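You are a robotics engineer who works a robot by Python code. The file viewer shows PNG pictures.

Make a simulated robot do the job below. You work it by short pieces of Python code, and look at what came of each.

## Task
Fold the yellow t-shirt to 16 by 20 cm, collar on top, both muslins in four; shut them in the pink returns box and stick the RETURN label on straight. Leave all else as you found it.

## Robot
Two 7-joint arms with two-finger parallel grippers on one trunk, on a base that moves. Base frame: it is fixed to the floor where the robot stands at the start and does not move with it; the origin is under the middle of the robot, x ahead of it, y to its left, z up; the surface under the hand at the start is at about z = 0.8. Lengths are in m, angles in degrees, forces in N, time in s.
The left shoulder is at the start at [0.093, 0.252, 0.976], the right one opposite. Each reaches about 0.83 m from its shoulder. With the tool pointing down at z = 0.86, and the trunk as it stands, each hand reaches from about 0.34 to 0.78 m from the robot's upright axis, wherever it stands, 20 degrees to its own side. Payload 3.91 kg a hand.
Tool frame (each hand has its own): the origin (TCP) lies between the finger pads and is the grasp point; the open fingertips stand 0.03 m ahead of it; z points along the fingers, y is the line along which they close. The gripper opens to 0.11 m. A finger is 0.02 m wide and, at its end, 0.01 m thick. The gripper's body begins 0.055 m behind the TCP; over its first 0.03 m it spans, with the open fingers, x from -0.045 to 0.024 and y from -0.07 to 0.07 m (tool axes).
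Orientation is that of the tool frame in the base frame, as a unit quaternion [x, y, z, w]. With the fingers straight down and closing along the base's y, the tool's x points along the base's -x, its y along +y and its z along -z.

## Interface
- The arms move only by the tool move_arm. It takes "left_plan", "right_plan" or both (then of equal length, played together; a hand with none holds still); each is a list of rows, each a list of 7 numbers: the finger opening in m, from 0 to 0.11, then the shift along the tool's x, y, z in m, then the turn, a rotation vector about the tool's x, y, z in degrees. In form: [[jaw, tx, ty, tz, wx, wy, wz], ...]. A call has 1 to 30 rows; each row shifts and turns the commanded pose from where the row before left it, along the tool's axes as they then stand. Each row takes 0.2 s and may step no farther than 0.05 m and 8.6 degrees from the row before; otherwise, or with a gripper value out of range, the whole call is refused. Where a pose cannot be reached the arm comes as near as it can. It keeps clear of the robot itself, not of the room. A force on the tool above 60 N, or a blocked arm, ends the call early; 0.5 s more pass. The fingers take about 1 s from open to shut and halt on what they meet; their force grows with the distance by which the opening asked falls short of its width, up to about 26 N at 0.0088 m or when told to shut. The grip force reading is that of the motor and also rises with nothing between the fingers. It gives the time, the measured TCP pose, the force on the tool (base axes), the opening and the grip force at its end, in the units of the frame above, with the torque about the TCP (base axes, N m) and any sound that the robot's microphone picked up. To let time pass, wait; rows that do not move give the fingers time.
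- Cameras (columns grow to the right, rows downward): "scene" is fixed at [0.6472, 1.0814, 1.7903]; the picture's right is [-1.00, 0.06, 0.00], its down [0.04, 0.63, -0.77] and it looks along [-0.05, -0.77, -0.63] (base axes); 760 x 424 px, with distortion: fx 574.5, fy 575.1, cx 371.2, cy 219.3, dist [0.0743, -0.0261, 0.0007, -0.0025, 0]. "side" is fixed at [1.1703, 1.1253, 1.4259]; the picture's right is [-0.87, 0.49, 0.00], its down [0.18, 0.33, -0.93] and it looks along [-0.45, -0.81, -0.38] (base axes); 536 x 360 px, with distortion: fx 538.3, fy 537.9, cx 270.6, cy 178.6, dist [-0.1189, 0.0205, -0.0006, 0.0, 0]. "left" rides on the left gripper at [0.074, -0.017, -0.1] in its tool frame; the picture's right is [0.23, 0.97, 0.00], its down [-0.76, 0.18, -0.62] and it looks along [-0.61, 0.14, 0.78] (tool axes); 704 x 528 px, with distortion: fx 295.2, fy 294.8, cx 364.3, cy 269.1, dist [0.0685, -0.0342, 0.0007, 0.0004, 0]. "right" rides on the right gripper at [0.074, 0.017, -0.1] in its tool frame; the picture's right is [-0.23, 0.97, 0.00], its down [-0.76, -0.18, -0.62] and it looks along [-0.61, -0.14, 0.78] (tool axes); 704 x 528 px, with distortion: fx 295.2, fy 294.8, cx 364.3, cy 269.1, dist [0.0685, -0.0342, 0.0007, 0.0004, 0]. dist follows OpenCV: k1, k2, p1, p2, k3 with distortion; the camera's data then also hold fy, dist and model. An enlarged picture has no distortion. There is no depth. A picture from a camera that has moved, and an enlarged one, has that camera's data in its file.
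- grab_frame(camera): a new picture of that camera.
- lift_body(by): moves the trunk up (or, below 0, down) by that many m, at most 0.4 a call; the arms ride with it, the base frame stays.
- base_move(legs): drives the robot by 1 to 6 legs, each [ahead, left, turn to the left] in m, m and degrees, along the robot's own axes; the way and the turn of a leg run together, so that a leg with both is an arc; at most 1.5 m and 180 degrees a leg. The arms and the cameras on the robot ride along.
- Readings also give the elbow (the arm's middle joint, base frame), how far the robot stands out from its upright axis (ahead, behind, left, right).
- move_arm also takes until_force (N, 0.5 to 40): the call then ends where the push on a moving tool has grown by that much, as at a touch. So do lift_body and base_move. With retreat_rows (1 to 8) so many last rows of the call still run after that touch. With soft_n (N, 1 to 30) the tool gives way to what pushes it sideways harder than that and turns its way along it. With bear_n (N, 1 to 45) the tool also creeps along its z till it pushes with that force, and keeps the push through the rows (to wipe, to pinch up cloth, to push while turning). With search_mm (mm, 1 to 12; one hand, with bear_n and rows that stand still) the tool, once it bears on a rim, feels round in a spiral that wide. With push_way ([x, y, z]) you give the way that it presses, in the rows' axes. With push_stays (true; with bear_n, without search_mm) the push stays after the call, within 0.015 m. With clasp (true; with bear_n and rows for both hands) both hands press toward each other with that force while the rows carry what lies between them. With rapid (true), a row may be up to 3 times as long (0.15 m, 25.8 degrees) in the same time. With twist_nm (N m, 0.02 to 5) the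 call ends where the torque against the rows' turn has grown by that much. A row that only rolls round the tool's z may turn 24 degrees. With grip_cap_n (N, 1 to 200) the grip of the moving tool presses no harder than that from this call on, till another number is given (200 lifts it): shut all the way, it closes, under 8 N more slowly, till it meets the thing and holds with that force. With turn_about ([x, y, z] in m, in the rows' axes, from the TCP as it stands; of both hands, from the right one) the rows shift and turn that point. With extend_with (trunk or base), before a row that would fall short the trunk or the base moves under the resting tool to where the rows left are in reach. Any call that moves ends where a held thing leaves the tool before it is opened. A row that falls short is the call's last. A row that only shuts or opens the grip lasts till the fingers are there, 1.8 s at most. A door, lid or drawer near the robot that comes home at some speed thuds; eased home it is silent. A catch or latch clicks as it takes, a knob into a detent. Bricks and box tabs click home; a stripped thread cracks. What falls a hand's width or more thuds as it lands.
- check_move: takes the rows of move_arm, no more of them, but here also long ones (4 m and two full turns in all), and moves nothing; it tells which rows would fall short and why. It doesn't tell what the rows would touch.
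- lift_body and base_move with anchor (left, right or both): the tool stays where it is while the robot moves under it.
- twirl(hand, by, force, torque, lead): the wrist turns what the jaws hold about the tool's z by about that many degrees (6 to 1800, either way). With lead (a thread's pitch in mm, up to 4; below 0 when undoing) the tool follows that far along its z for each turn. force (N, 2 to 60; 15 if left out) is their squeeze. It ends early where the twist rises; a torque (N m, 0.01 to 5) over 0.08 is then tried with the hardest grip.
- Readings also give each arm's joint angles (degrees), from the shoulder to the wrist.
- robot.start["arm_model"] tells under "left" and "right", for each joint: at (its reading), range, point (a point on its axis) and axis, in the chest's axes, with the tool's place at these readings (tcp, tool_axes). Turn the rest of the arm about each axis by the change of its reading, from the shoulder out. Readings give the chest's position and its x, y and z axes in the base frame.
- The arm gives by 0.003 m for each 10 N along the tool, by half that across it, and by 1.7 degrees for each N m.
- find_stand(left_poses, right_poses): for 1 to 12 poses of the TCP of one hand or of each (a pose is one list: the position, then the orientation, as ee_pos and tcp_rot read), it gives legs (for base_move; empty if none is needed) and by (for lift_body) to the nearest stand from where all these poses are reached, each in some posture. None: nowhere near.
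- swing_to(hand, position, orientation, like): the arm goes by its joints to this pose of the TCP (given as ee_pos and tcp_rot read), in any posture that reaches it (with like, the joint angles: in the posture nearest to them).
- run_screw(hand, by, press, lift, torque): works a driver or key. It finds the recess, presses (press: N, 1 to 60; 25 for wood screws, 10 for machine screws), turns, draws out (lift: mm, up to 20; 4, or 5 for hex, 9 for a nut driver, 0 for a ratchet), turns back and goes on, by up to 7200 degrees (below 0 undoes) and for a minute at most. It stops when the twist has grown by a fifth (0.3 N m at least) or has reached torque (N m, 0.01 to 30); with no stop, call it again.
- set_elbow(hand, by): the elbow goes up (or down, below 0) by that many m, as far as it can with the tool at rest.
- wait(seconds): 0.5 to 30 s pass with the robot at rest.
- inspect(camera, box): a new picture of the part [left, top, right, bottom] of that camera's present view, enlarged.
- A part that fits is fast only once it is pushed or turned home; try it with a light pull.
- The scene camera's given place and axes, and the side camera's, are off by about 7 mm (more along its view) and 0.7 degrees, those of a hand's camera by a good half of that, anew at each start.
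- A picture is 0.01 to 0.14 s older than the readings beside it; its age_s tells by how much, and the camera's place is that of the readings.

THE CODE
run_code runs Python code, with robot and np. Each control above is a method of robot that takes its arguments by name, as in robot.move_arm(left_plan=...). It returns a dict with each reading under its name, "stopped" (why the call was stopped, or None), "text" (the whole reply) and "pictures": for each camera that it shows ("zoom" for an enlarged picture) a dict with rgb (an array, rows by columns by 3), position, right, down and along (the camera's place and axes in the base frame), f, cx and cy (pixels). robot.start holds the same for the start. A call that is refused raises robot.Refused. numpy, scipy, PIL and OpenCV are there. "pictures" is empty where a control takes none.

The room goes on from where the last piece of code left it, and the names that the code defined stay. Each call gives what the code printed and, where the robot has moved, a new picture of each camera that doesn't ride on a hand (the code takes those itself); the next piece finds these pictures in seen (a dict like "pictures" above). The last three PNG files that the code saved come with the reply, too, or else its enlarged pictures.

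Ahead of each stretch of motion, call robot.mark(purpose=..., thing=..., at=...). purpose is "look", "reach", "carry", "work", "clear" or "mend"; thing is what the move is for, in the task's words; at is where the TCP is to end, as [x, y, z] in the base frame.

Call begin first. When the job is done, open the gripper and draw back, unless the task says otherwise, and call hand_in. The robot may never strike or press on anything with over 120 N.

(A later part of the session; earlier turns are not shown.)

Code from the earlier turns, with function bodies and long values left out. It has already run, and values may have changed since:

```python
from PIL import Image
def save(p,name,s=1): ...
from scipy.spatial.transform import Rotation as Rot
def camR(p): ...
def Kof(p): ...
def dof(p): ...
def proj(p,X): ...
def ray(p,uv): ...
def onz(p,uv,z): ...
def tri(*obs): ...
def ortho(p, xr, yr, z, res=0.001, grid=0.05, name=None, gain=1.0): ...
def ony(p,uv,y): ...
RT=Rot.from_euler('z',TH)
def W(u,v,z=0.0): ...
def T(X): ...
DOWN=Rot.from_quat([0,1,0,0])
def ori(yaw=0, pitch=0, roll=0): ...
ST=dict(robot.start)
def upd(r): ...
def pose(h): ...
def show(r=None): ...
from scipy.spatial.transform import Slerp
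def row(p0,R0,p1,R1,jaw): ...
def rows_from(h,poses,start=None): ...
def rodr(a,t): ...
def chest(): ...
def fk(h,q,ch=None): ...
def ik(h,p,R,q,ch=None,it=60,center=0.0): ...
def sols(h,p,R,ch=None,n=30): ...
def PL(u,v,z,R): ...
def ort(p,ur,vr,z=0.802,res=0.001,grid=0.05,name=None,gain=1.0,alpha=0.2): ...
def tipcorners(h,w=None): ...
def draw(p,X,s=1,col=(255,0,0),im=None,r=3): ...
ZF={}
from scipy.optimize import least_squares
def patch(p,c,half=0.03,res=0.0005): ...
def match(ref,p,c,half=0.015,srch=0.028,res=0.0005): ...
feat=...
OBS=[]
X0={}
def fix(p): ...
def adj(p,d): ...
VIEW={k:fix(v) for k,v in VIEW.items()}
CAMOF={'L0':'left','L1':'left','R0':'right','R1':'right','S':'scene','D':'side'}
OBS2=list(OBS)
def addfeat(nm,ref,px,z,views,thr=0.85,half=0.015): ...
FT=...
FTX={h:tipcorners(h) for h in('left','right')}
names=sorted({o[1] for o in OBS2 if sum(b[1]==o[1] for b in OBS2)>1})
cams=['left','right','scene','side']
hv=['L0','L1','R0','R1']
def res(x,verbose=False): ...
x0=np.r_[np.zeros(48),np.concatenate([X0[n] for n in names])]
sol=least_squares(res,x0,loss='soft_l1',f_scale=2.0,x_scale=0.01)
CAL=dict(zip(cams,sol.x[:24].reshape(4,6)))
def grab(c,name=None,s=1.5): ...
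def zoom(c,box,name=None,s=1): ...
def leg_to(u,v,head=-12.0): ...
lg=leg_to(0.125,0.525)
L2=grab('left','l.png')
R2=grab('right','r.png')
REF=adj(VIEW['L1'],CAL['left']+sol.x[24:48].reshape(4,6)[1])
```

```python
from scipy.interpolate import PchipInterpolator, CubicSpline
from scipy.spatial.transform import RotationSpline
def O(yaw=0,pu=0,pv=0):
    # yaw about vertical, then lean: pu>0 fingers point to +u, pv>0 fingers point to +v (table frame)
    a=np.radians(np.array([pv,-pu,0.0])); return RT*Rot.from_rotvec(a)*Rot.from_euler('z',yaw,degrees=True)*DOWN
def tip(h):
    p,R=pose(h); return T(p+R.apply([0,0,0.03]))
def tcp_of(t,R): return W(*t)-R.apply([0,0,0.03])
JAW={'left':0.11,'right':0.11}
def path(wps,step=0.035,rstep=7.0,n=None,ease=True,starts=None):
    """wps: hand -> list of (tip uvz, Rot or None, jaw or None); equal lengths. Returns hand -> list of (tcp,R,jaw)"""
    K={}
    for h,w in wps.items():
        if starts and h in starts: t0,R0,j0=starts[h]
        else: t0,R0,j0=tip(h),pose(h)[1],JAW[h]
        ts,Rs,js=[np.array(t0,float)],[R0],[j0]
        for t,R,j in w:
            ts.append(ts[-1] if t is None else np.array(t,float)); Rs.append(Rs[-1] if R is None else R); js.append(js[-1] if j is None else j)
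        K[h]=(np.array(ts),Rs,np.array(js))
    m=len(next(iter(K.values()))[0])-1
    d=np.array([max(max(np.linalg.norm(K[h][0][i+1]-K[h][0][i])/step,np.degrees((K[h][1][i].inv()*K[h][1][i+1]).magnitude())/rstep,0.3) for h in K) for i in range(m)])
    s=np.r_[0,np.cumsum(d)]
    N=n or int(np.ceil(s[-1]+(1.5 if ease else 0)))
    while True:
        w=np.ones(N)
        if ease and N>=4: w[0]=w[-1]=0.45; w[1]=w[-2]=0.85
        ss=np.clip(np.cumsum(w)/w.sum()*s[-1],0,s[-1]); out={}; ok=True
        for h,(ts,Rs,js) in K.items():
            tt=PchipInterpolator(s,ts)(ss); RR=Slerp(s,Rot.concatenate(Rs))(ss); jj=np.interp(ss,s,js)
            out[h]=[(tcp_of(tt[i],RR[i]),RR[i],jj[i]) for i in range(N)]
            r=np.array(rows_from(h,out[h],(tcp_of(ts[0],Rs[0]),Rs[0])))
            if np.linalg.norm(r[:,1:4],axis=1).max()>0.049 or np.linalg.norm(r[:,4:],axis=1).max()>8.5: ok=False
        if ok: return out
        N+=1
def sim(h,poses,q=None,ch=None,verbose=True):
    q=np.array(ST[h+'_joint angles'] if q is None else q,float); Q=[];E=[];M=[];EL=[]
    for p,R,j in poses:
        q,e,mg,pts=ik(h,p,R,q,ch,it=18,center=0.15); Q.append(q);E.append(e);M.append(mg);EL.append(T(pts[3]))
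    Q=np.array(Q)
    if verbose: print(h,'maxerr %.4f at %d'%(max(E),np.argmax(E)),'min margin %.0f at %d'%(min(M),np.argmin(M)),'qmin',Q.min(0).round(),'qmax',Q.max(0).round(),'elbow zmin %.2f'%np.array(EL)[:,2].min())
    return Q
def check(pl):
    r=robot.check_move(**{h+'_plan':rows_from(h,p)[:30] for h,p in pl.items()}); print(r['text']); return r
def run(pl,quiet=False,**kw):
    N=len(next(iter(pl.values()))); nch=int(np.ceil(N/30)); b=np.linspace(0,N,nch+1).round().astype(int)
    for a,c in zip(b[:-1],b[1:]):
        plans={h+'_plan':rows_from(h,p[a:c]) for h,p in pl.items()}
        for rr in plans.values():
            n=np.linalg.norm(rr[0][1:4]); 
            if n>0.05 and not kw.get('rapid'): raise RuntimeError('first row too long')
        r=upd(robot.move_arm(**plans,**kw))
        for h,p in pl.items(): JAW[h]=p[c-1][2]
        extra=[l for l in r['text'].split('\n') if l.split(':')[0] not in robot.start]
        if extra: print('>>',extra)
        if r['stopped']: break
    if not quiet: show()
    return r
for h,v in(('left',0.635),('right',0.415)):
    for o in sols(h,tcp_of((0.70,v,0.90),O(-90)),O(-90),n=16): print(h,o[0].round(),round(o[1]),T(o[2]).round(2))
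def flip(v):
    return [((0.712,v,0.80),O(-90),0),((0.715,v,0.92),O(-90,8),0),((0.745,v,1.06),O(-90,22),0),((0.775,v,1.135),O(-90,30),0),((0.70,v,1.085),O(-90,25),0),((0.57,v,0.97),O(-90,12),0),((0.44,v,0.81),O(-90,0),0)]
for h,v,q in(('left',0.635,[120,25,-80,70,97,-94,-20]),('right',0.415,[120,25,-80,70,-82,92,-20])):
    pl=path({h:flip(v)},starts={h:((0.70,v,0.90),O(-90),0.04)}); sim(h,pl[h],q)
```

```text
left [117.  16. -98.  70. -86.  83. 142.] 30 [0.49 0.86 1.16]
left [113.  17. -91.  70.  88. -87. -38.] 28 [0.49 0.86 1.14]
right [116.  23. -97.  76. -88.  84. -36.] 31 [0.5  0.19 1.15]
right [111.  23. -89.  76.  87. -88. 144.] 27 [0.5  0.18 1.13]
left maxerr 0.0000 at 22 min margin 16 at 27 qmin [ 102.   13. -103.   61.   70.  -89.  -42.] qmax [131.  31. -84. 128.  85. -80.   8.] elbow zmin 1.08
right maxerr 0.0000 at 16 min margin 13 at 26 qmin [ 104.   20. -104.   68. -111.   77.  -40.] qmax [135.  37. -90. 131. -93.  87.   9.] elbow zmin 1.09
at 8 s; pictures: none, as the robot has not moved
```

```python
pl=path({'right':[((0.70,0.415,0.93),O(-90),0.045)]}); check(pl)
robot.mark(purpose='reach',thing='yellow t-shirt',at=list(W(0.70,0.415,0.96)))
run(pl)
robot.mark(purpose='reach',thing='yellow t-shirt',at=list(W(0.70,0.645,0.98)))
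try:
    upd(robot.swing_to(hand='left',position=list(tcp_of((0.70,0.645,0.95),O(-90))),orientation=list(O(-90).as_quat()),like=[118,17,-91,72,88,-90,-38])); show()
except robot.Refused as e: print('refused',e)
L3=grab('left','l.png'); R3=grab('right','r.png')
```

```text
every row is in reach
>> ["right joints allow a turn about the tool's z of: [210.0, -130.0]"]
t 11.5 stopped None base [0.2162, 0.4978, -10.6]
  left tcp(uvz) [0.4819 0.8608 1.2588] tip [0.482  0.8609 1.2288] zax [ 0.  0. -1.] yax [-0.03  1.    0.  ] F [-0.   0.1  0.1] jaw 0.11 0.1 q [18, 135, 34, 104, 139, -96, 35]
  right tcp(uvz) [0.7003 0.4154 0.9592] tip [0.7003 0.4153 0.9292] zax [-0. -0. -1.] yax [ 1.  0. -0.] F [-0.4  0.   0.2] jaw 0.0439 0.0 q [124, 22, -105, 76, -79, 81, -37]
t 17.2 stopped None base [0.2162, 0.4978, -10.6]
  left tcp(uvz) [0.7001 0.6451 0.9799] tip [0.7001 0.6451 0.9499] zax [ 0.  0. -1.] yax [1. 0. 0.] F [ 0.   0.  -0.2] jaw 0.11 0.2 q [118, 18, -90, 72, 92, -91, -38]
  right tcp(uvz) [0.7004 0.4153 0.9593] tip [0.7003 0.4152 0.9293] zax [-0. -0. -1.] yax [ 1.  0. -0.] F [ 0.  -0.2  0. ] jaw 0.0439 0.1 q [124, 22, -105, 76, -79, 81, -37]
at 17 s; pictures: scene, side, l.png, r.png
```

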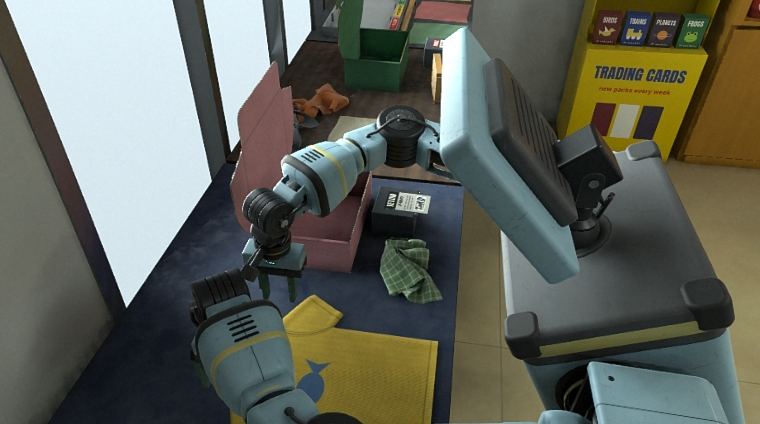

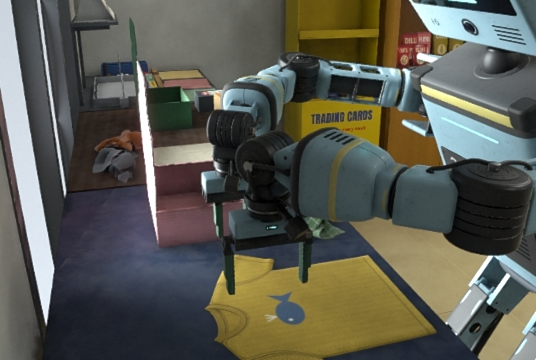

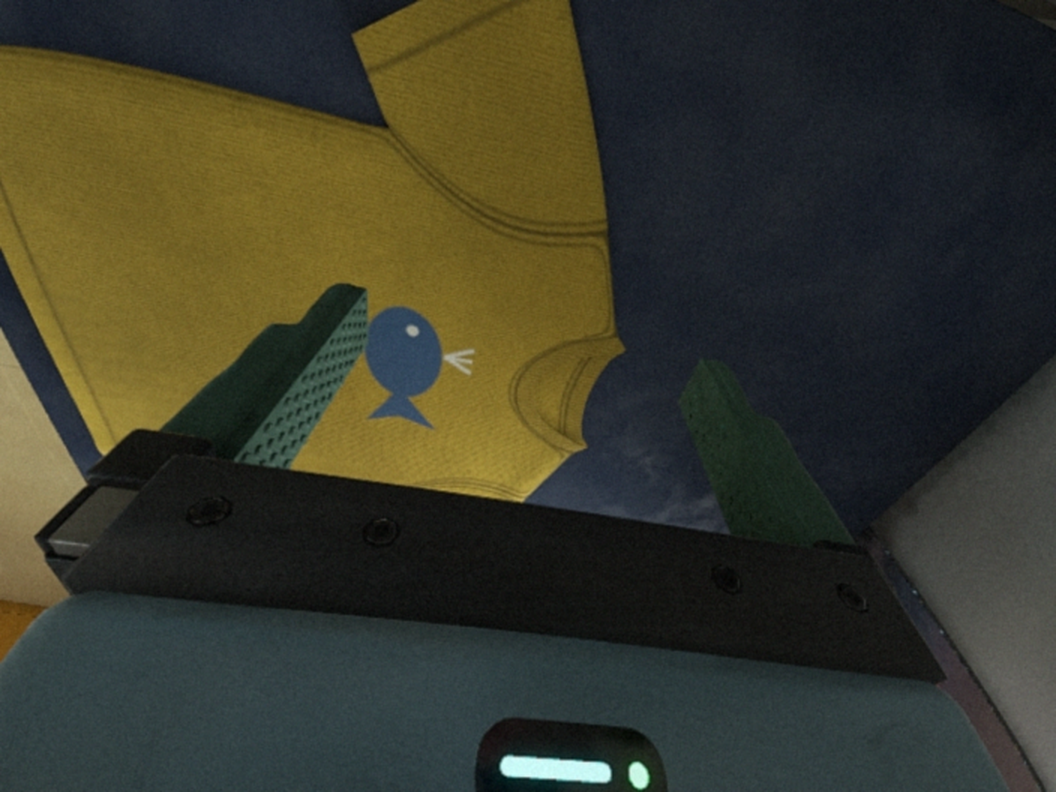

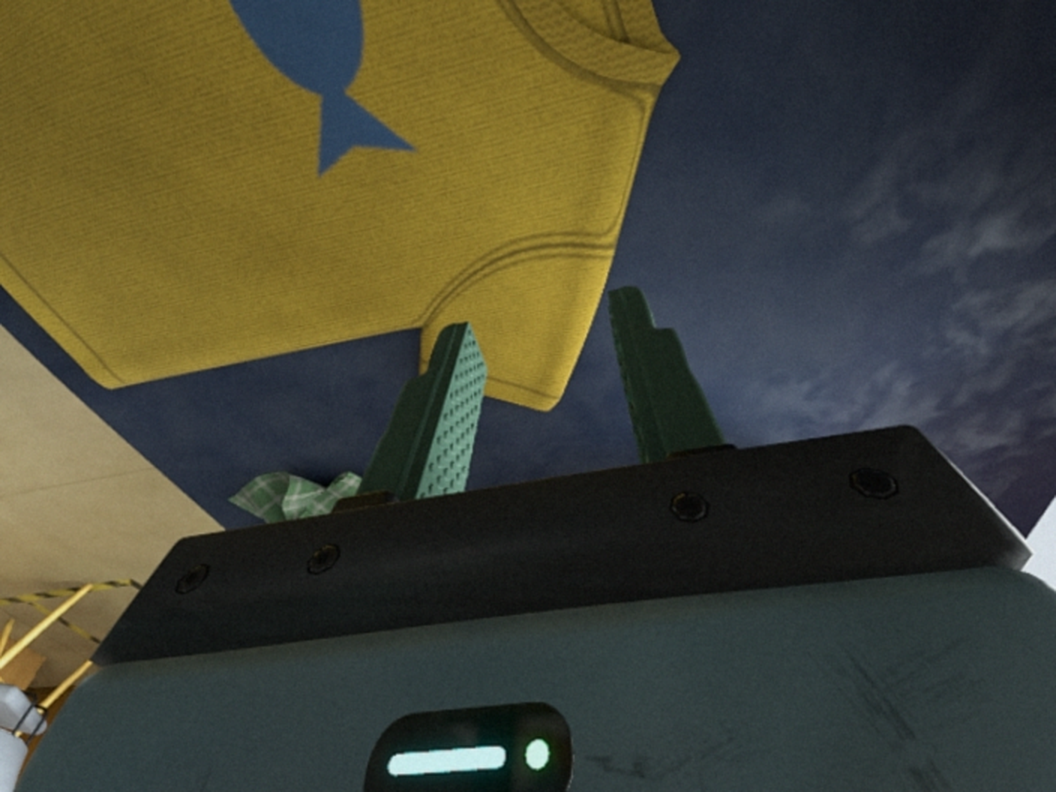

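```python
a=ort(L3,(0.58,0.83),(0.48,0.80),0.804,0.0005,0.02,gain=1.6); b=ort(R3,(0.58,0.83),(0.26,0.58),0.804,0.0005,0.02,gain=1.6)
Image.fromarray(np.hstack([a,b])).save('o1.png')
for nm in feat:
    c=np.array([*(np.array(feat[nm])+[-0.012,-0.006]),0.8035]); s=nm+' '
    for k,p in(('L',L3),('R',R3)):
        cc,sc=match(REF,p,c)
        if cc is not None and sc>0.9: s+='%s %s %.2f | '%(k,((cc-c)[:2]*1000).round(1),sc)
    print(s,c)
```

```text
hemR R [-4.  -7.5] 0.99 |  [0.378  0.373  0.8035]
hemL  [0.38   0.676  0.8035]
pitR R [26. -9.] 0.93 |  [0.613  0.372  0.8035]
pitL L [-2.5 -3.5] 0.94 |  [0.615  0.677  0.8035]
slvR R [-4.  -6.5] 0.99 |  [0.679  0.284  0.8035]
slvL  [0.684  0.767  0.8035]
slvR2  [0.597  0.335  0.8035]
slvL2  [0.6    0.716  0.8035]
colR L [-2.5  2.5] 0.97 |  [0.783  0.473  0.8035]
colL L [-4.5  1. ] 0.97 |  [0.785  0.575  0.8035]
eye L [-1.5 -2. ] 0.96 |  [0.631  0.558  0.8035]
tail L [-0.5 -1. ] 0.98 | R [-3.5 -7.5] 0.98 |  [0.626  0.489  0.8035]
spout L [-2.5 -1.5] 0.96 |  [0.663  0.541  0.8035]
at 17 s; pictures: o1.png
```

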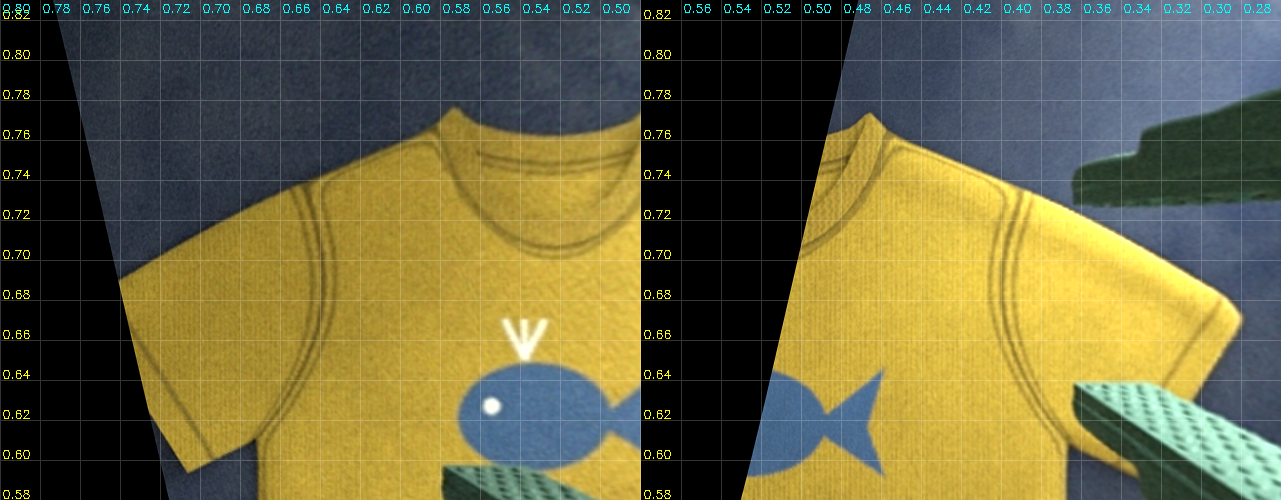

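```python
def at(h,t,R=None): return [float(x) for x in tcp_of(t,R if R is not None else pose(h)[1])]
robot.mark(purpose='reach',thing='yellow t-shirt',at=at('right',(0.713,0.408,0.803)))
pl=path({'left':[((0.714,0.634,0.86),None,0.045),((0.714,0.633,0.814),None,0.04)],'right':[((0.712,0.409,0.86),None,0.04),((0.712,0.408,0.814),None,0.04)]},step=0.028)
run(pl)
def still(hs,jaws,**kw):
    r=upd(robot.move_arm(**{h+'_plan':[[float(j),0,0,0,0,0,0] for j in jaws] for h in hs},**kw))
    for h in hs: JAW[h]=jaws[-1]
    extra=[l for l in r['text'].split('\n') if l.split(':')[0] not in robot.start]
    if extra: print('>>',extra)
    show(); return r
r=still(['left','right'],[0.04]*7,bear_n=7)
L3=grab('left','l.png'); R3=grab('right','r.png')
```

```text
>> ["left joints allow a turn about the tool's z of: [130.0, -210.0]", "right joints allow a turn about the tool's z of: [210.0, -130.0]"]
t 19.0 stopped None base [0.2162, 0.4978, -10.6]
  left tcp(uvz) [0.7129 0.6329 0.8438] tip [0.7129 0.6331 0.8138] zax [ 0.  0. -1.] yax [ 1. -0.  0.] F [-0.   0.1 -0.2] jaw 0.0398 0.1 q [106, 12, -95, 61, 85, -79, -42]
  right tcp(uvz) [0.712  0.4078 0.8438] tip [0.7118 0.4078 0.8138] zax [-0. -0. -1.] yax [ 1.  0. -0.] F [ 0.1 -0.1 -0.3] jaw 0.0408 0.2 q [113, 20, -108, 68, -85, 72, -40]
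>> ['left_mean force: [0.14, 0.04, 1.18]', 'right_mean force: [-0.04, -0.27, 1.56]', "left joints allow a turn about the tool's z of: [130.0, -210.0]", "right joints allow a turn about the tool's z of: [210.0, -130.0]"]
t 20.5 stopped None base [0.2162, 0.4979, -10.6]
  left tcp(uvz) [0.7137 0.6331 0.8297] tip [0.7137 0.6332 0.7997] zax [ 0.  0. -1.] yax [ 1. -0.  0.] F [0.5 0.5 7.2] jaw 0.0398 0.0 q [104, 12, -95, 59, 84, -78, -43]
  right tcp(uvz) [0.712  0.4085 0.8306] tip [0.712  0.4085 0.8006] zax [-0. -0. -1.] yax [ 1.  0. -0.] F [ 0.5 -0.7  7.8] jaw 0.0398 0.1 q [111, 19, -108, 67, -86, 71, -41]
at 21 s; pictures: scene, side, l.png, r.png
```

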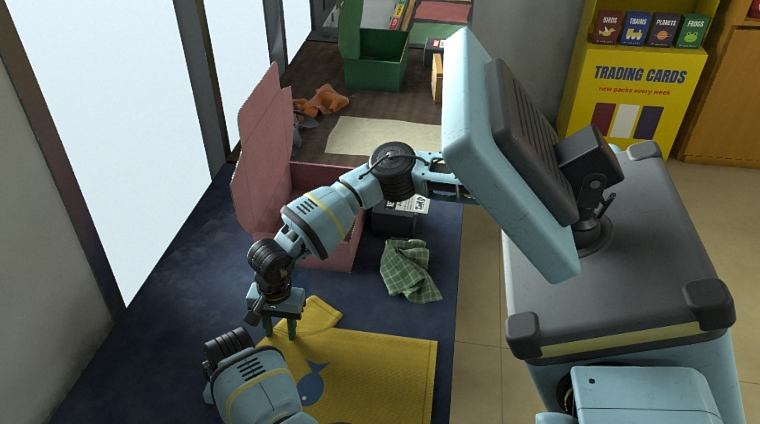

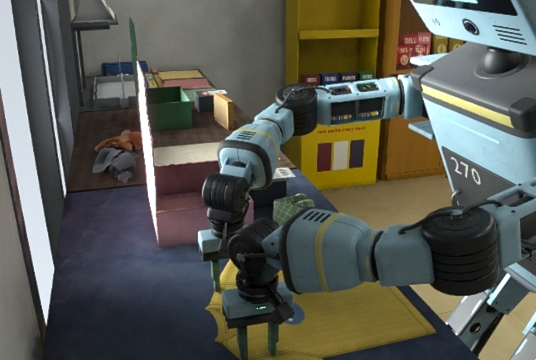

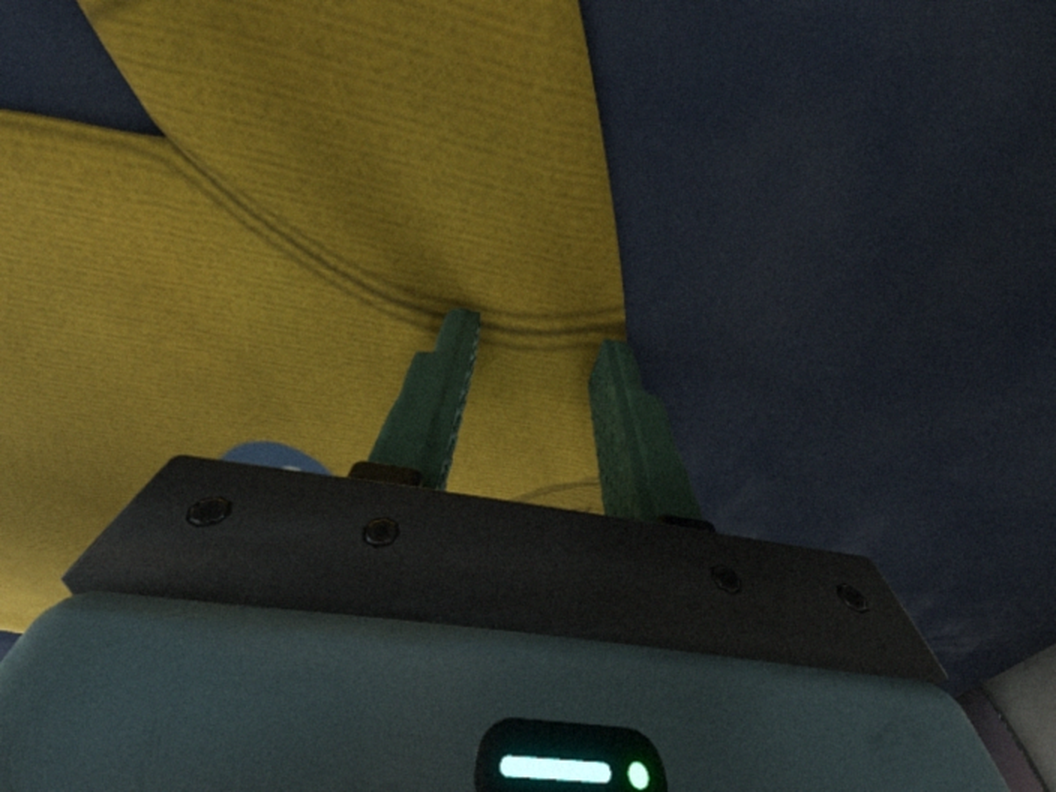

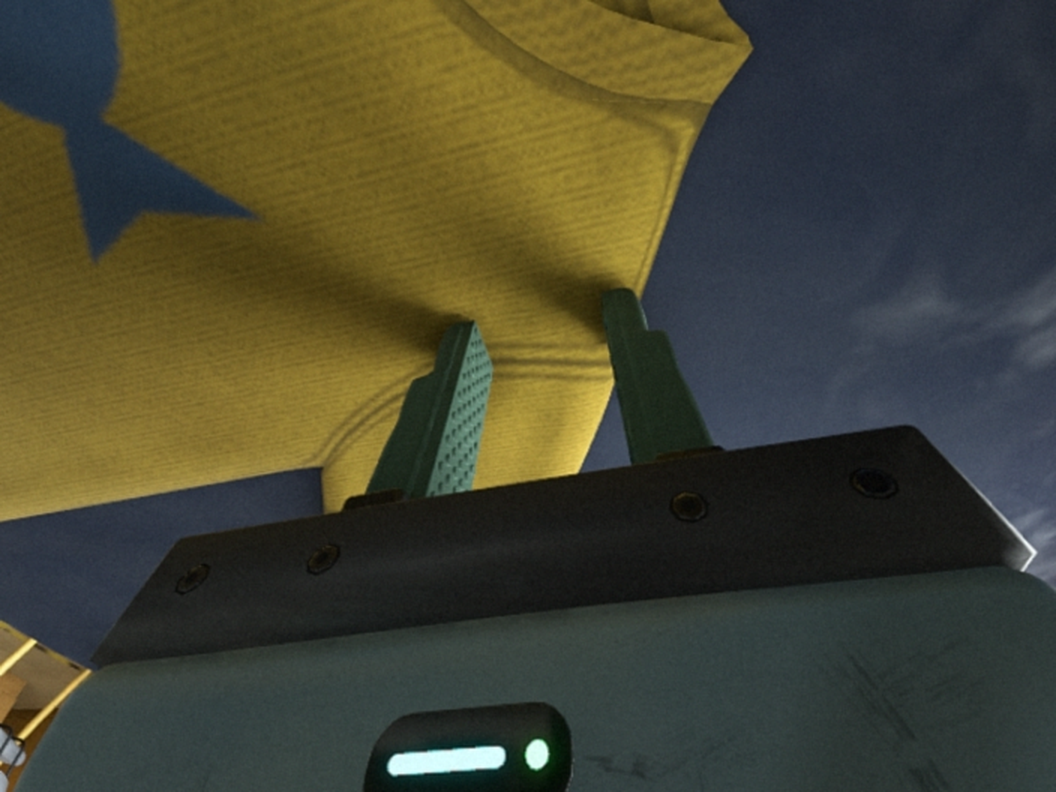

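```python
robot.mark(purpose='work',thing='yellow t-shirt',at=at('right',(0.712,0.408,0.80)))
r=still(['left','right'],[0.035,0.03,0.025,0.02,0.015,0.01,0.005,0,0],bear_n=7)
def two(name='lr.png',box=None,gain=1.3):
    if box is None: a,b=grab('left'),grab('right')
    else: a,b=zoom('left',box),zoom('right',box)
    Image.fromarray(np.clip(np.hstack([a['rgb'],b['rgb']])*gain,0,255).astype(np.uint8)).save(name); return a,b
L3,R3=two(); _=two('lrz.png',[270,150,450,285])
```

```text
>> ['left_mean force: [-1.0, -0.28, 7.05]', 'right_mean force: [-0.67, 0.72, 6.95]', "left joints allow a turn about the tool's z of: [130.0, -210.0]", "right joints allow a turn about the tool's z of: [210.0, -130.0]"]
t 28.7 stopped None base [0.2162, 0.4979, -10.6]
  left tcp(uvz) [0.7134 0.6326 0.8298] tip [0.7134 0.6324 0.7998] zax [ 0.   -0.01 -1.  ] yax [1. 0. 0.] F [-1.2 -0.7  7.1] jaw 0.0057 3.8 q [104, 12, -95, 59, 84, -78, -43]
  right tcp(uvz) [0.7112 0.4086 0.8308] tip [0.7111 0.4086 0.8008] zax [-0.  0. -1.] yax [ 1.  0. -0.] F [-0.3  1.1  7. ] jaw 0.0065 3.1 q [111, 19, -108, 67, -86, 71, -41]
at 29 s; pictures: scene, side, lr.png, lrz.png
```

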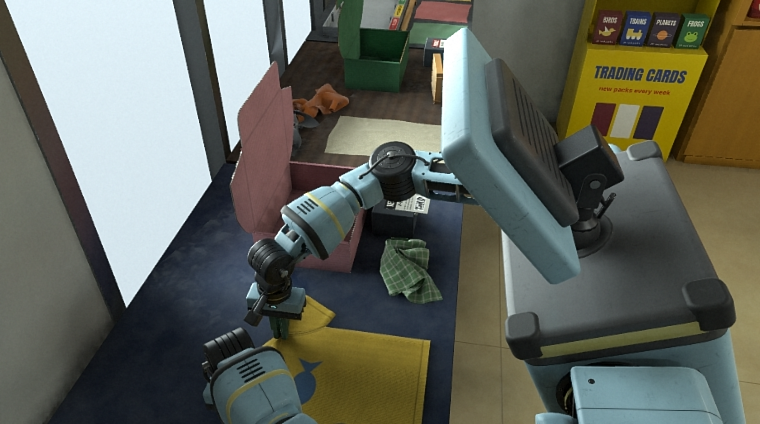

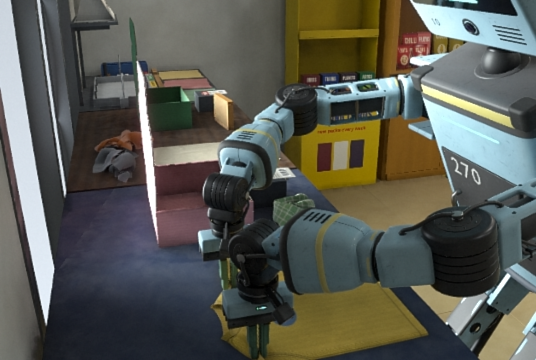

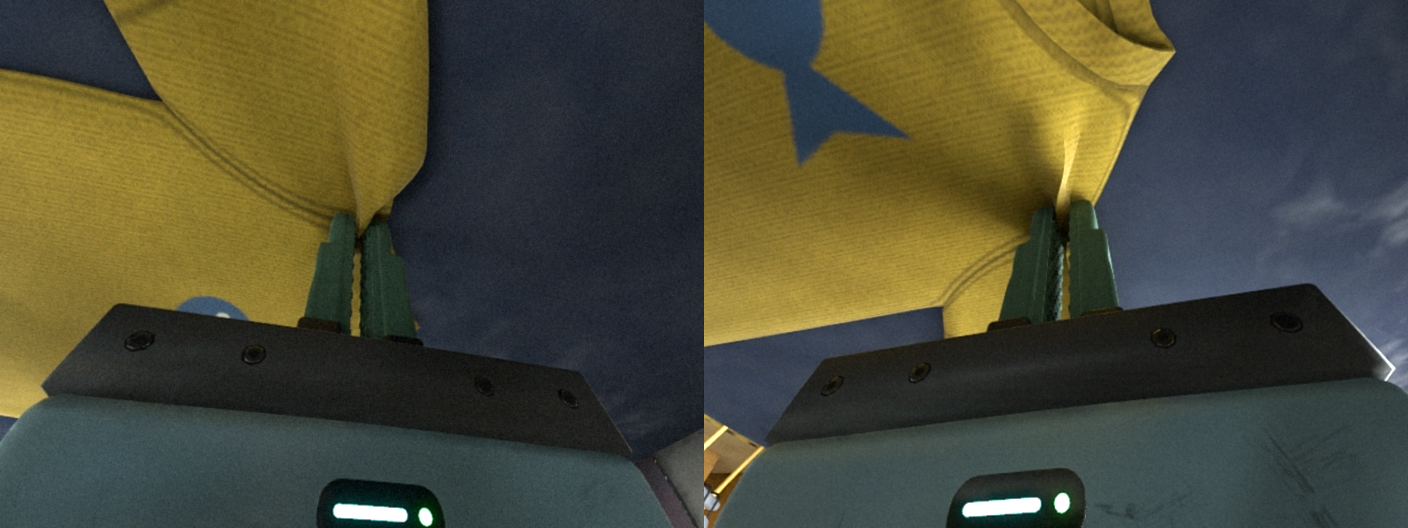

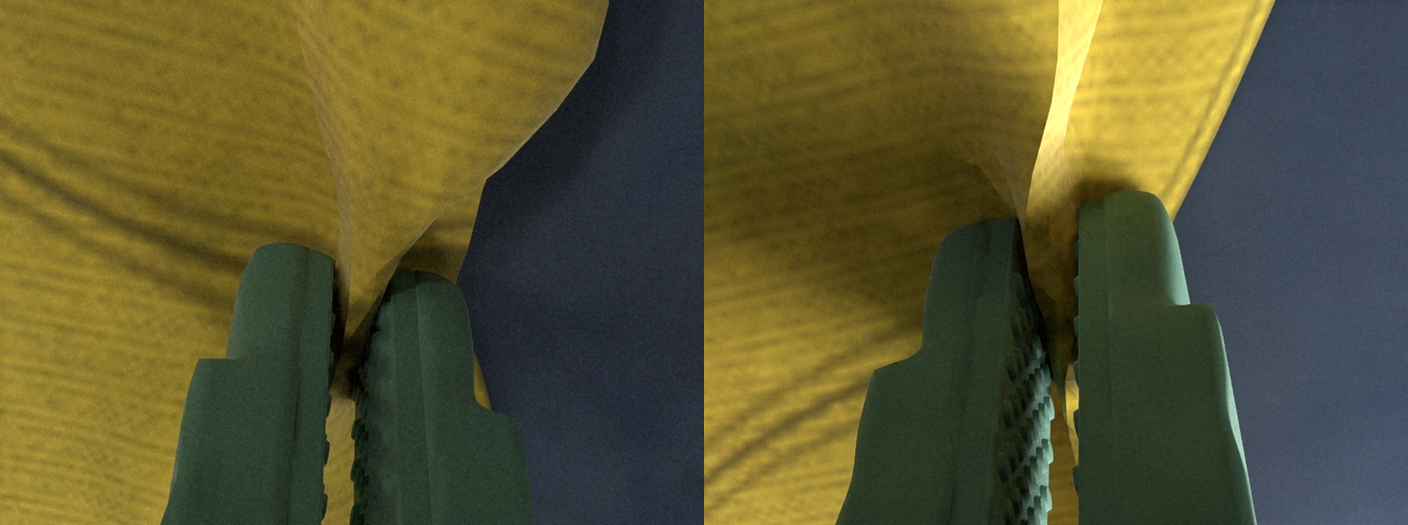

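```python
robot.mark(purpose='work',thing='yellow t-shirt',at=at('right',(0.725,0.41,0.95)))
pl=path({h:[((0.714,v,0.84),O(-90,2),0),((0.725,v,0.95),O(-90,12),0)] for h,v in(('left',0.631),('right',0.41))},step=0.022)
check(pl); run(pl); L3,R3=two()
```

```text
every row is in reach
>> ["left joints allow a turn about the tool's z of: [140.0, -210.0]", "right joints allow a turn about the tool's z of: [200.0, -140.0]"]
t 30.9 stopped None base [0.2162, 0.4978, -10.6]
  left tcp(uvz) [0.719  0.6301 0.9769] tip [0.7252 0.6304 0.9475] zax [ 0.21  0.01 -0.98] yax [ 0.98 -0.01  0.21] F [ 0.3 -0.3 -0.1] jaw 0.0052 3.1 q [117, 18, -90, 77, 81, -84, -33]
  right tcp(uvz) [0.7188 0.4092 0.9755] tip [0.7251 0.4092 0.9462] zax [ 0.21  0.   -0.98] yax [ 0.98 -0.    0.21] F [-0.1  0.1 -0.1] jaw 0.0036 25.8 q [126, 26, -104, 83, -90, 75, -31]
at 32 s; pictures: scene, side, lr.png
```

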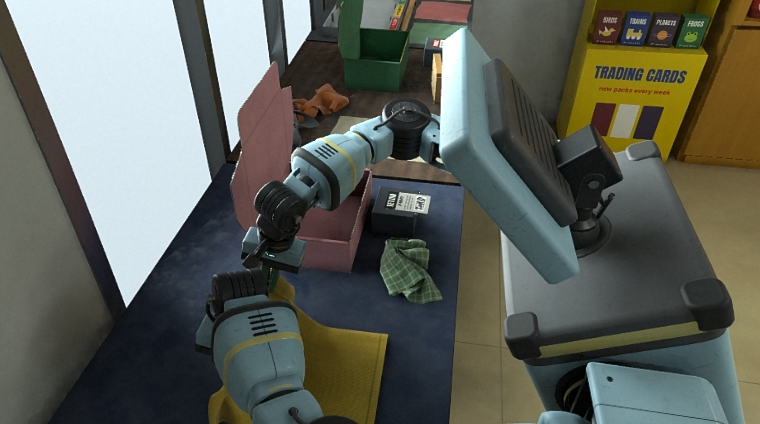

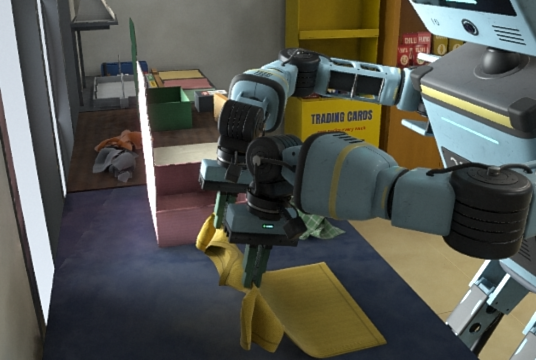

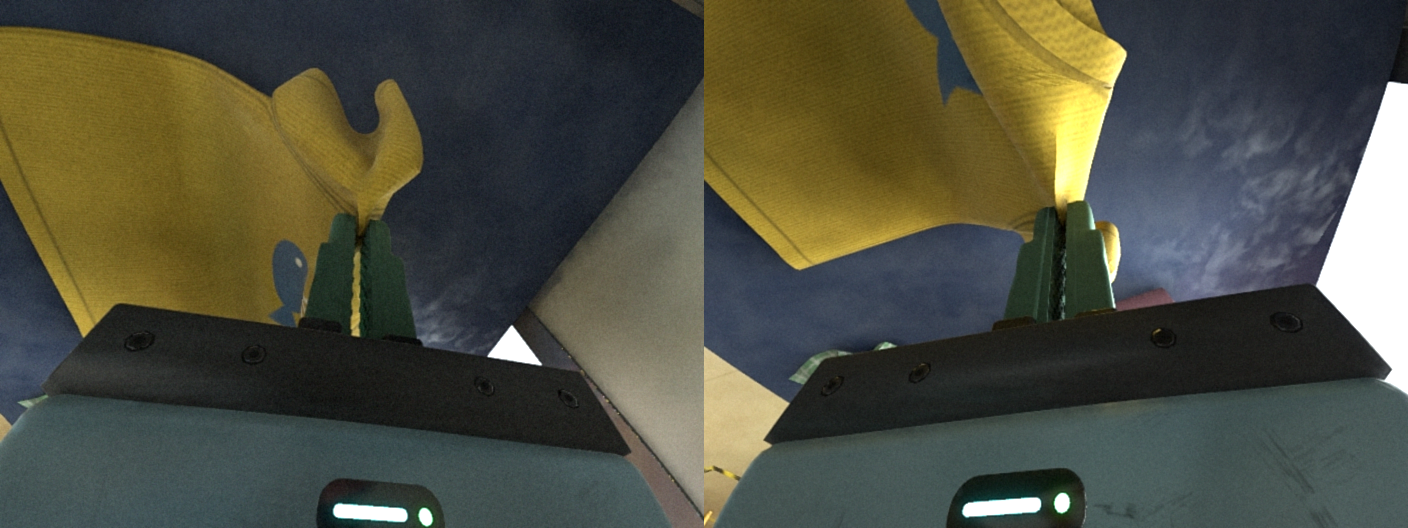

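```python
robot.mark(purpose='work',thing='yellow t-shirt',at=at('right',(0.775,0.41,1.15)))
pl=path({h:[((0.75,v,1.07),O(-90,23),0),((0.775,v,1.15),O(-90,30),0)] for h,v in(('left',0.634),('right',0.41))},step=0.024)
check(pl); run(pl); L3,R3=two()
```

```text
every row is in reach
>> ["left joints allow a turn about the tool's z of: [130.0, -210.0]", "right joints allow a turn about the tool's z of: [200.0, -130.0]"]
t 34.5 stopped None base [0.2162, 0.4978, -10.6]
  left tcp(uvz) [0.7607 0.6349 1.1751] tip [0.7758 0.6348 1.1491] zax [ 0.5  -0.   -0.87] yax [ 0.87 -0.    0.5 ] F [ 0.7 -0.3  0.1] jaw 0.0052 3.1 q [133, 17, -85, 71, 79, -87, -38]
  right tcp(uvz) [0.7603 0.4108 1.1756] tip [0.7755 0.4106 1.1497] zax [ 0.5  -0.01 -0.86] yax [0.86 0.   0.5 ] F [-0.3  0.8  0. ] jaw 0.0036 25.9 q [142, 24, -99, 77, -91, 80, -35]
at 36 s; pictures: scene, side, lr.png
```

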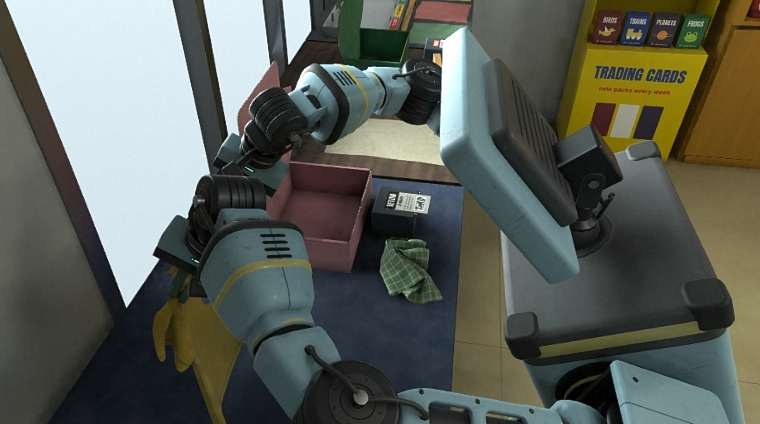

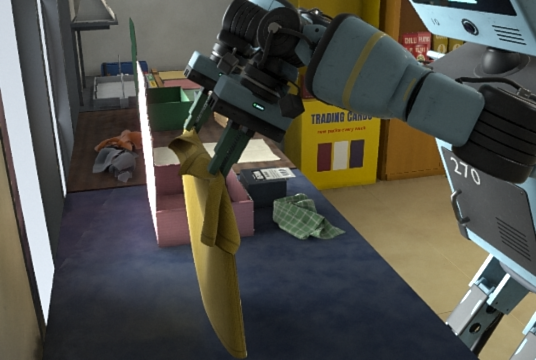

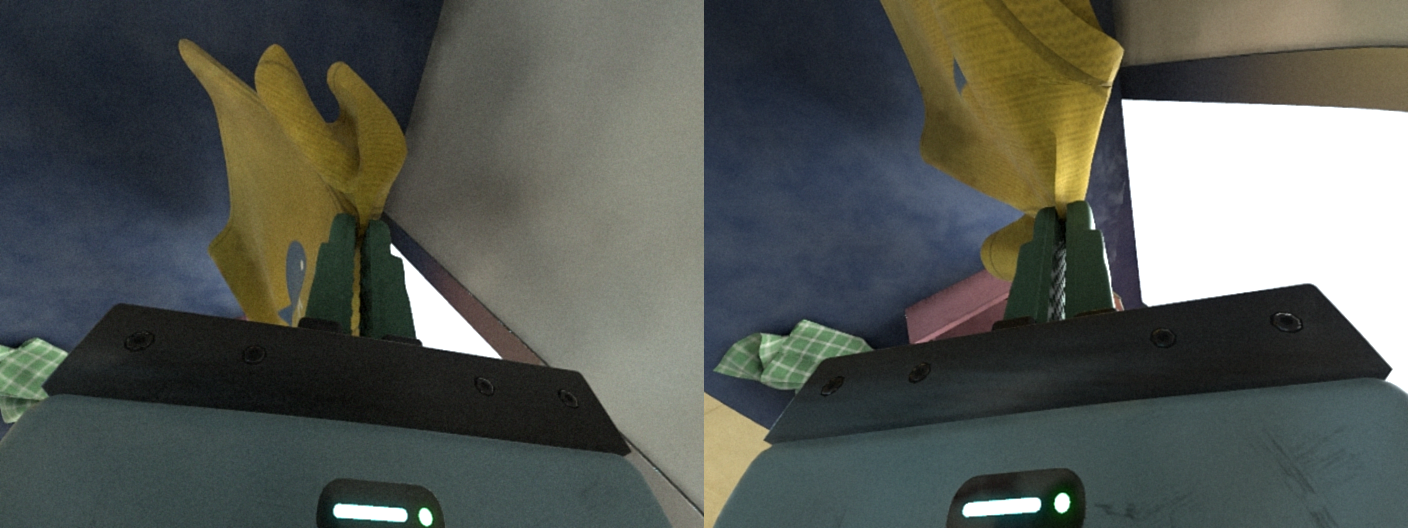

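```python
D_=grab('side'); S_=grab('scene')
X,e=tri((L3,(183,40)),(D_,(246,356))); print(T(X),e)
X,e=tri((L3,(210,243)),(R3,(922-704,160))); print(T(X),e)
def lay(v): return [((0.745,v,1.118),O(-90,28),0),((0.70,v,1.085),O(-90,25),0),((0.57,v,0.965),O(-90,12),0),((0.49,v,0.875),O(-90,4),0),((0.435,v,0.812),O(-90,0),0)]
pl=path({h:lay(v) for h,v in(('left',0.634),('right',0.41))},step=0.022); print(len(pl['left'])); check(pl)
z=zoom('side',[130,100,330,360],'z1.png',1.5)
```

```text
[0.74045486 0.66242479 0.8284    ] [0.0033, 0.0033]
[0.74084511 0.38739589 0.7958    ] [0.0018, 0.0018]
24
every row is in reach
at 37 s; pictures: scene, side, z1.png
```

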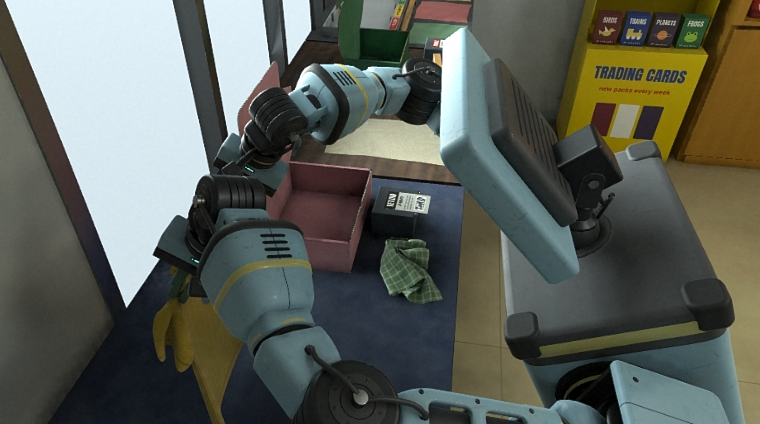

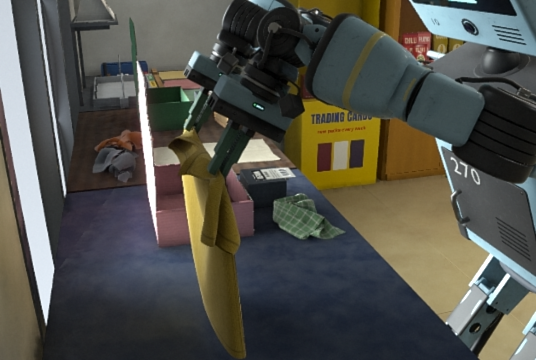

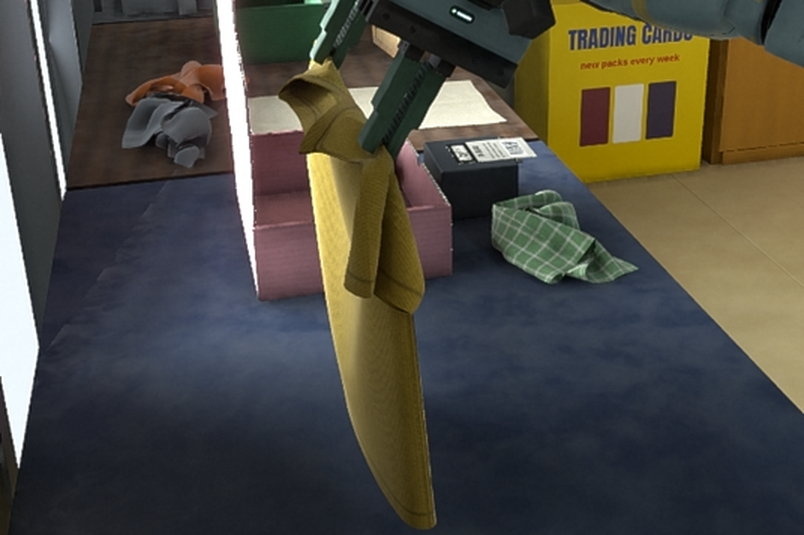

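```python
def lay(v): return [((0.748,v,1.125),O(-90,28),0),((0.675,v,1.07),O(-90,24),0),((0.565,v,0.97),O(-90,14),0),((0.50,v,0.90),O(-90,8),0)]
robot.mark(purpose='work',thing='yellow t-shirt',at=at('right',(0.50,0.41,0.90)))
pl=path({h:lay(v) for h,v in(('left',0.636),('right',0.409))},step=0.022); run(pl); L3,R3=two()
z=zoom('side',[150,170,450,360],'z1.png',1.5)
```

```text
>> ["left joints allow a turn about the tool's z of: [180.0, -170.0]", "right joints allow a turn about the tool's z of: [170.0, -180.0]"]
t 41.2 stopped None base [0.2162, 0.4979, -10.6]
  left tcp(uvz) [0.4957 0.635  0.9307] tip [0.4997 0.635  0.901 ] zax [ 0.13 -0.   -0.99] yax [0.99 0.   0.13] F [ 0.4 -0.4  0.2] jaw 0.0052 3.2 q [114, 32, -95, 126, 78, -86, 4]
  right tcp(uvz) [0.4944 0.4095 0.9315] tip [0.4983 0.4097 0.9018] zax [ 0.13  0.01 -0.99] yax [0.99 0.   0.13] F [-0.2  0.4  0. ] jaw 0.0036 26.1 q [128, 37, -110, 131, -98, 75, 6]
at 42 s; pictures: scene, side, lr.png, z1.png
```

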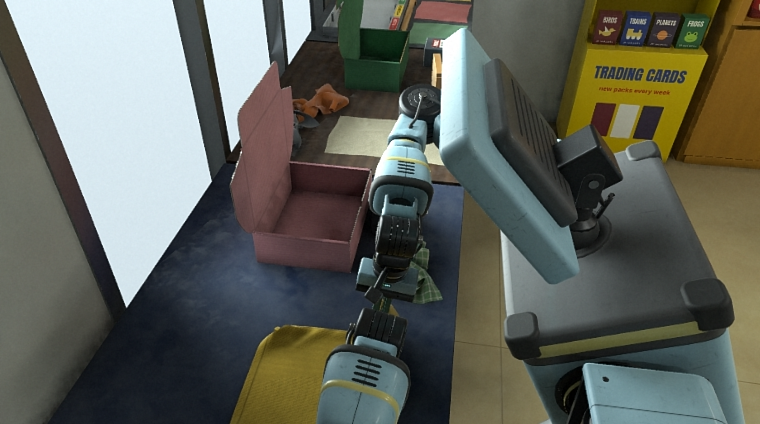

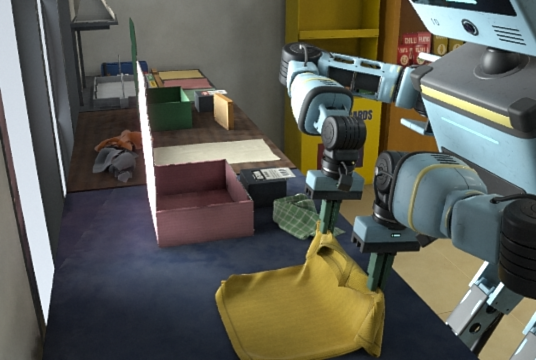

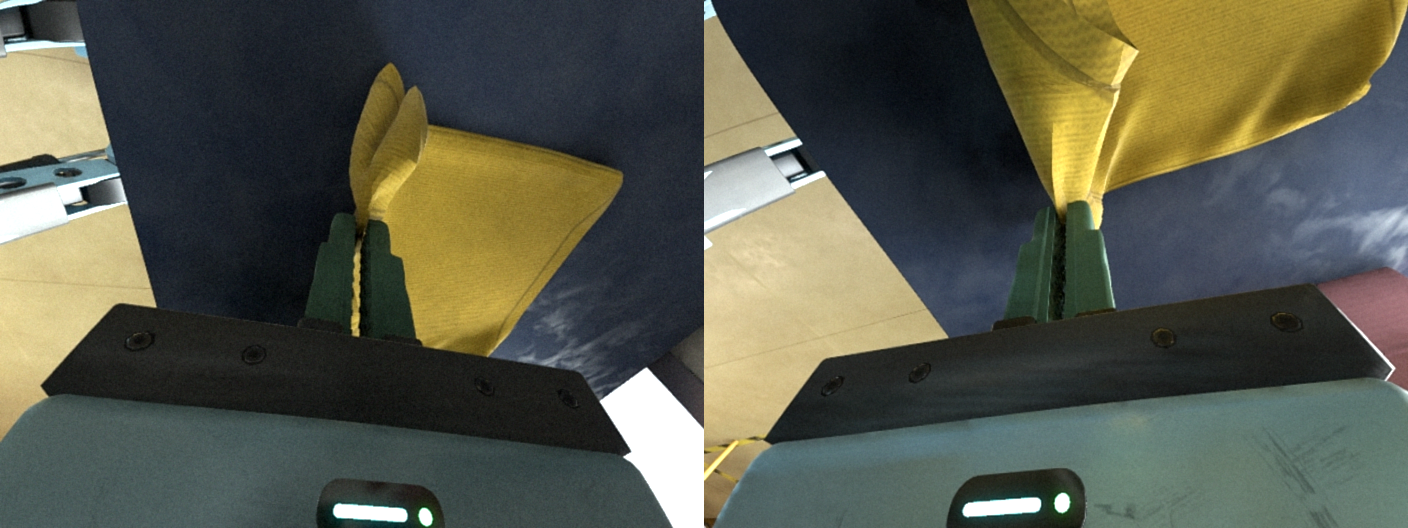

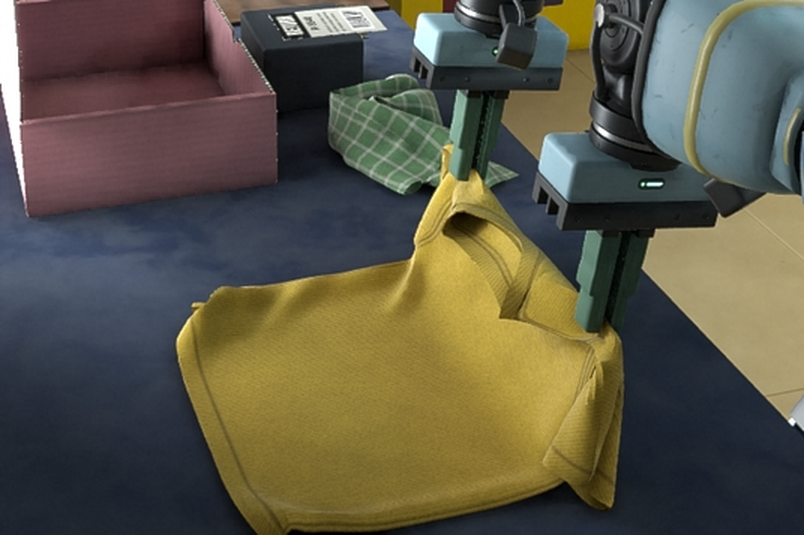

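```python
D_=grab('side'); S_=grab('scene')
a=ort(z,(0.35,0.85),(0.25,0.80),0.803,0.001,0.05); b=ort(R3,(0.35,0.85),(0.25,0.80),0.803,0.001,0.05); c=ort(L3,(0.35,0.85),(0.25,0.80),0.803,0.001,0.05)
Image.fromarray(np.hstack([a,b,c])).save('o1.png')
z2=zoom('scene',[220,300,350,400],'z1.png')
```

```text
at 42 s; pictures: o1.png, z1.png
```

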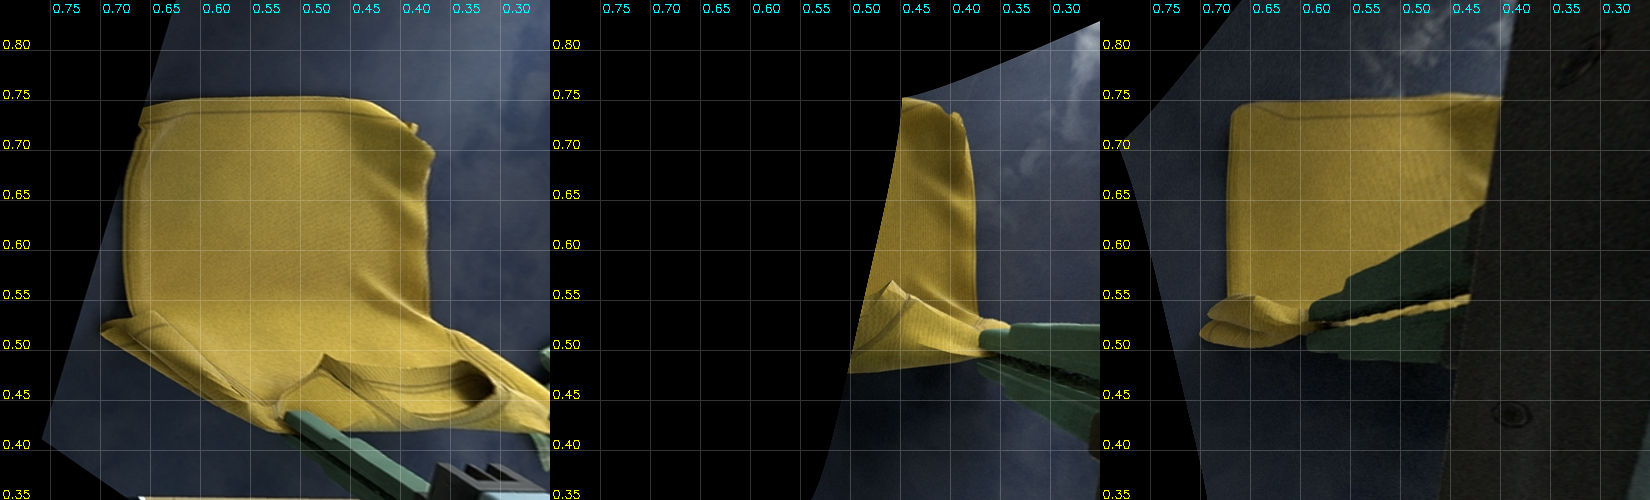

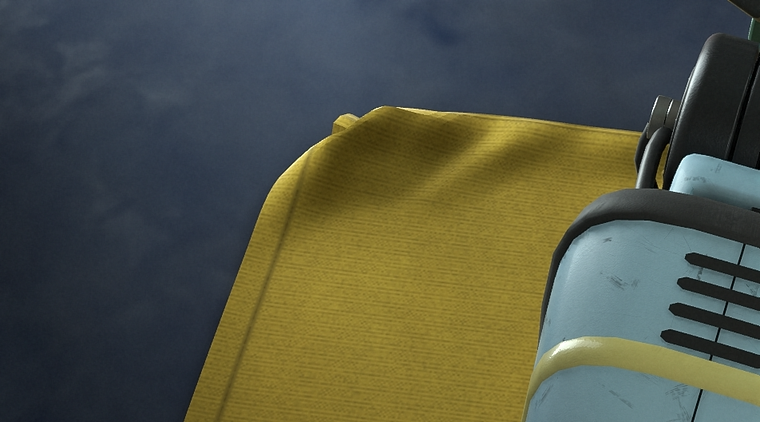

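```python
def lay(v): return [((0.445,v,0.875),O(-90,5),0),((0.412,v,0.835),O(-90,0),0),((0.408,v,0.812),O(-90,0),0)]
pl=path({h:lay(v) for h,v in(('left',0.638),('right',0.407))},step=0.018); r=check(pl)
if 'every row' in r['text']:
    robot.mark(purpose='work',thing='yellow t-shirt',at=at('right',(0.408,0.407,0.812)))
    run(pl); L3,R3=two(); z=zoom('side',[150,170,480,360],'z1.png',1.5)
```

```text
every row is in reach
>> ["left joints allow a turn about the tool's z of: [200.0, -170.0]", "right joints allow a turn about the tool's z of: [160.0, -200.0]"]
t 44.2 stopped None base [0.2162, 0.4978, -10.6]
  left tcp(uvz) [0.4083 0.6376 0.8417] tip [0.4083 0.6376 0.8117] zax [ 0.  0. -1.] yax [1. 0. 0.] F [-0.  -1.3  0.9] jaw 0.0052 3.5 q [103, 31, -104, 133, 68, -83, 14]
  right tcp(uvz) [0.4085 0.4062 0.8414] tip [0.4086 0.4063 0.8114] zax [ 0.  0. -1.] yax [1. 0. 0.] F [-0.2  1.3  0.6] jaw 0.0036 26.1 q [116, 34, -118, 138, -111, 71, 18]
at 44 s; pictures: scene, side, lr.png, z1.png
```

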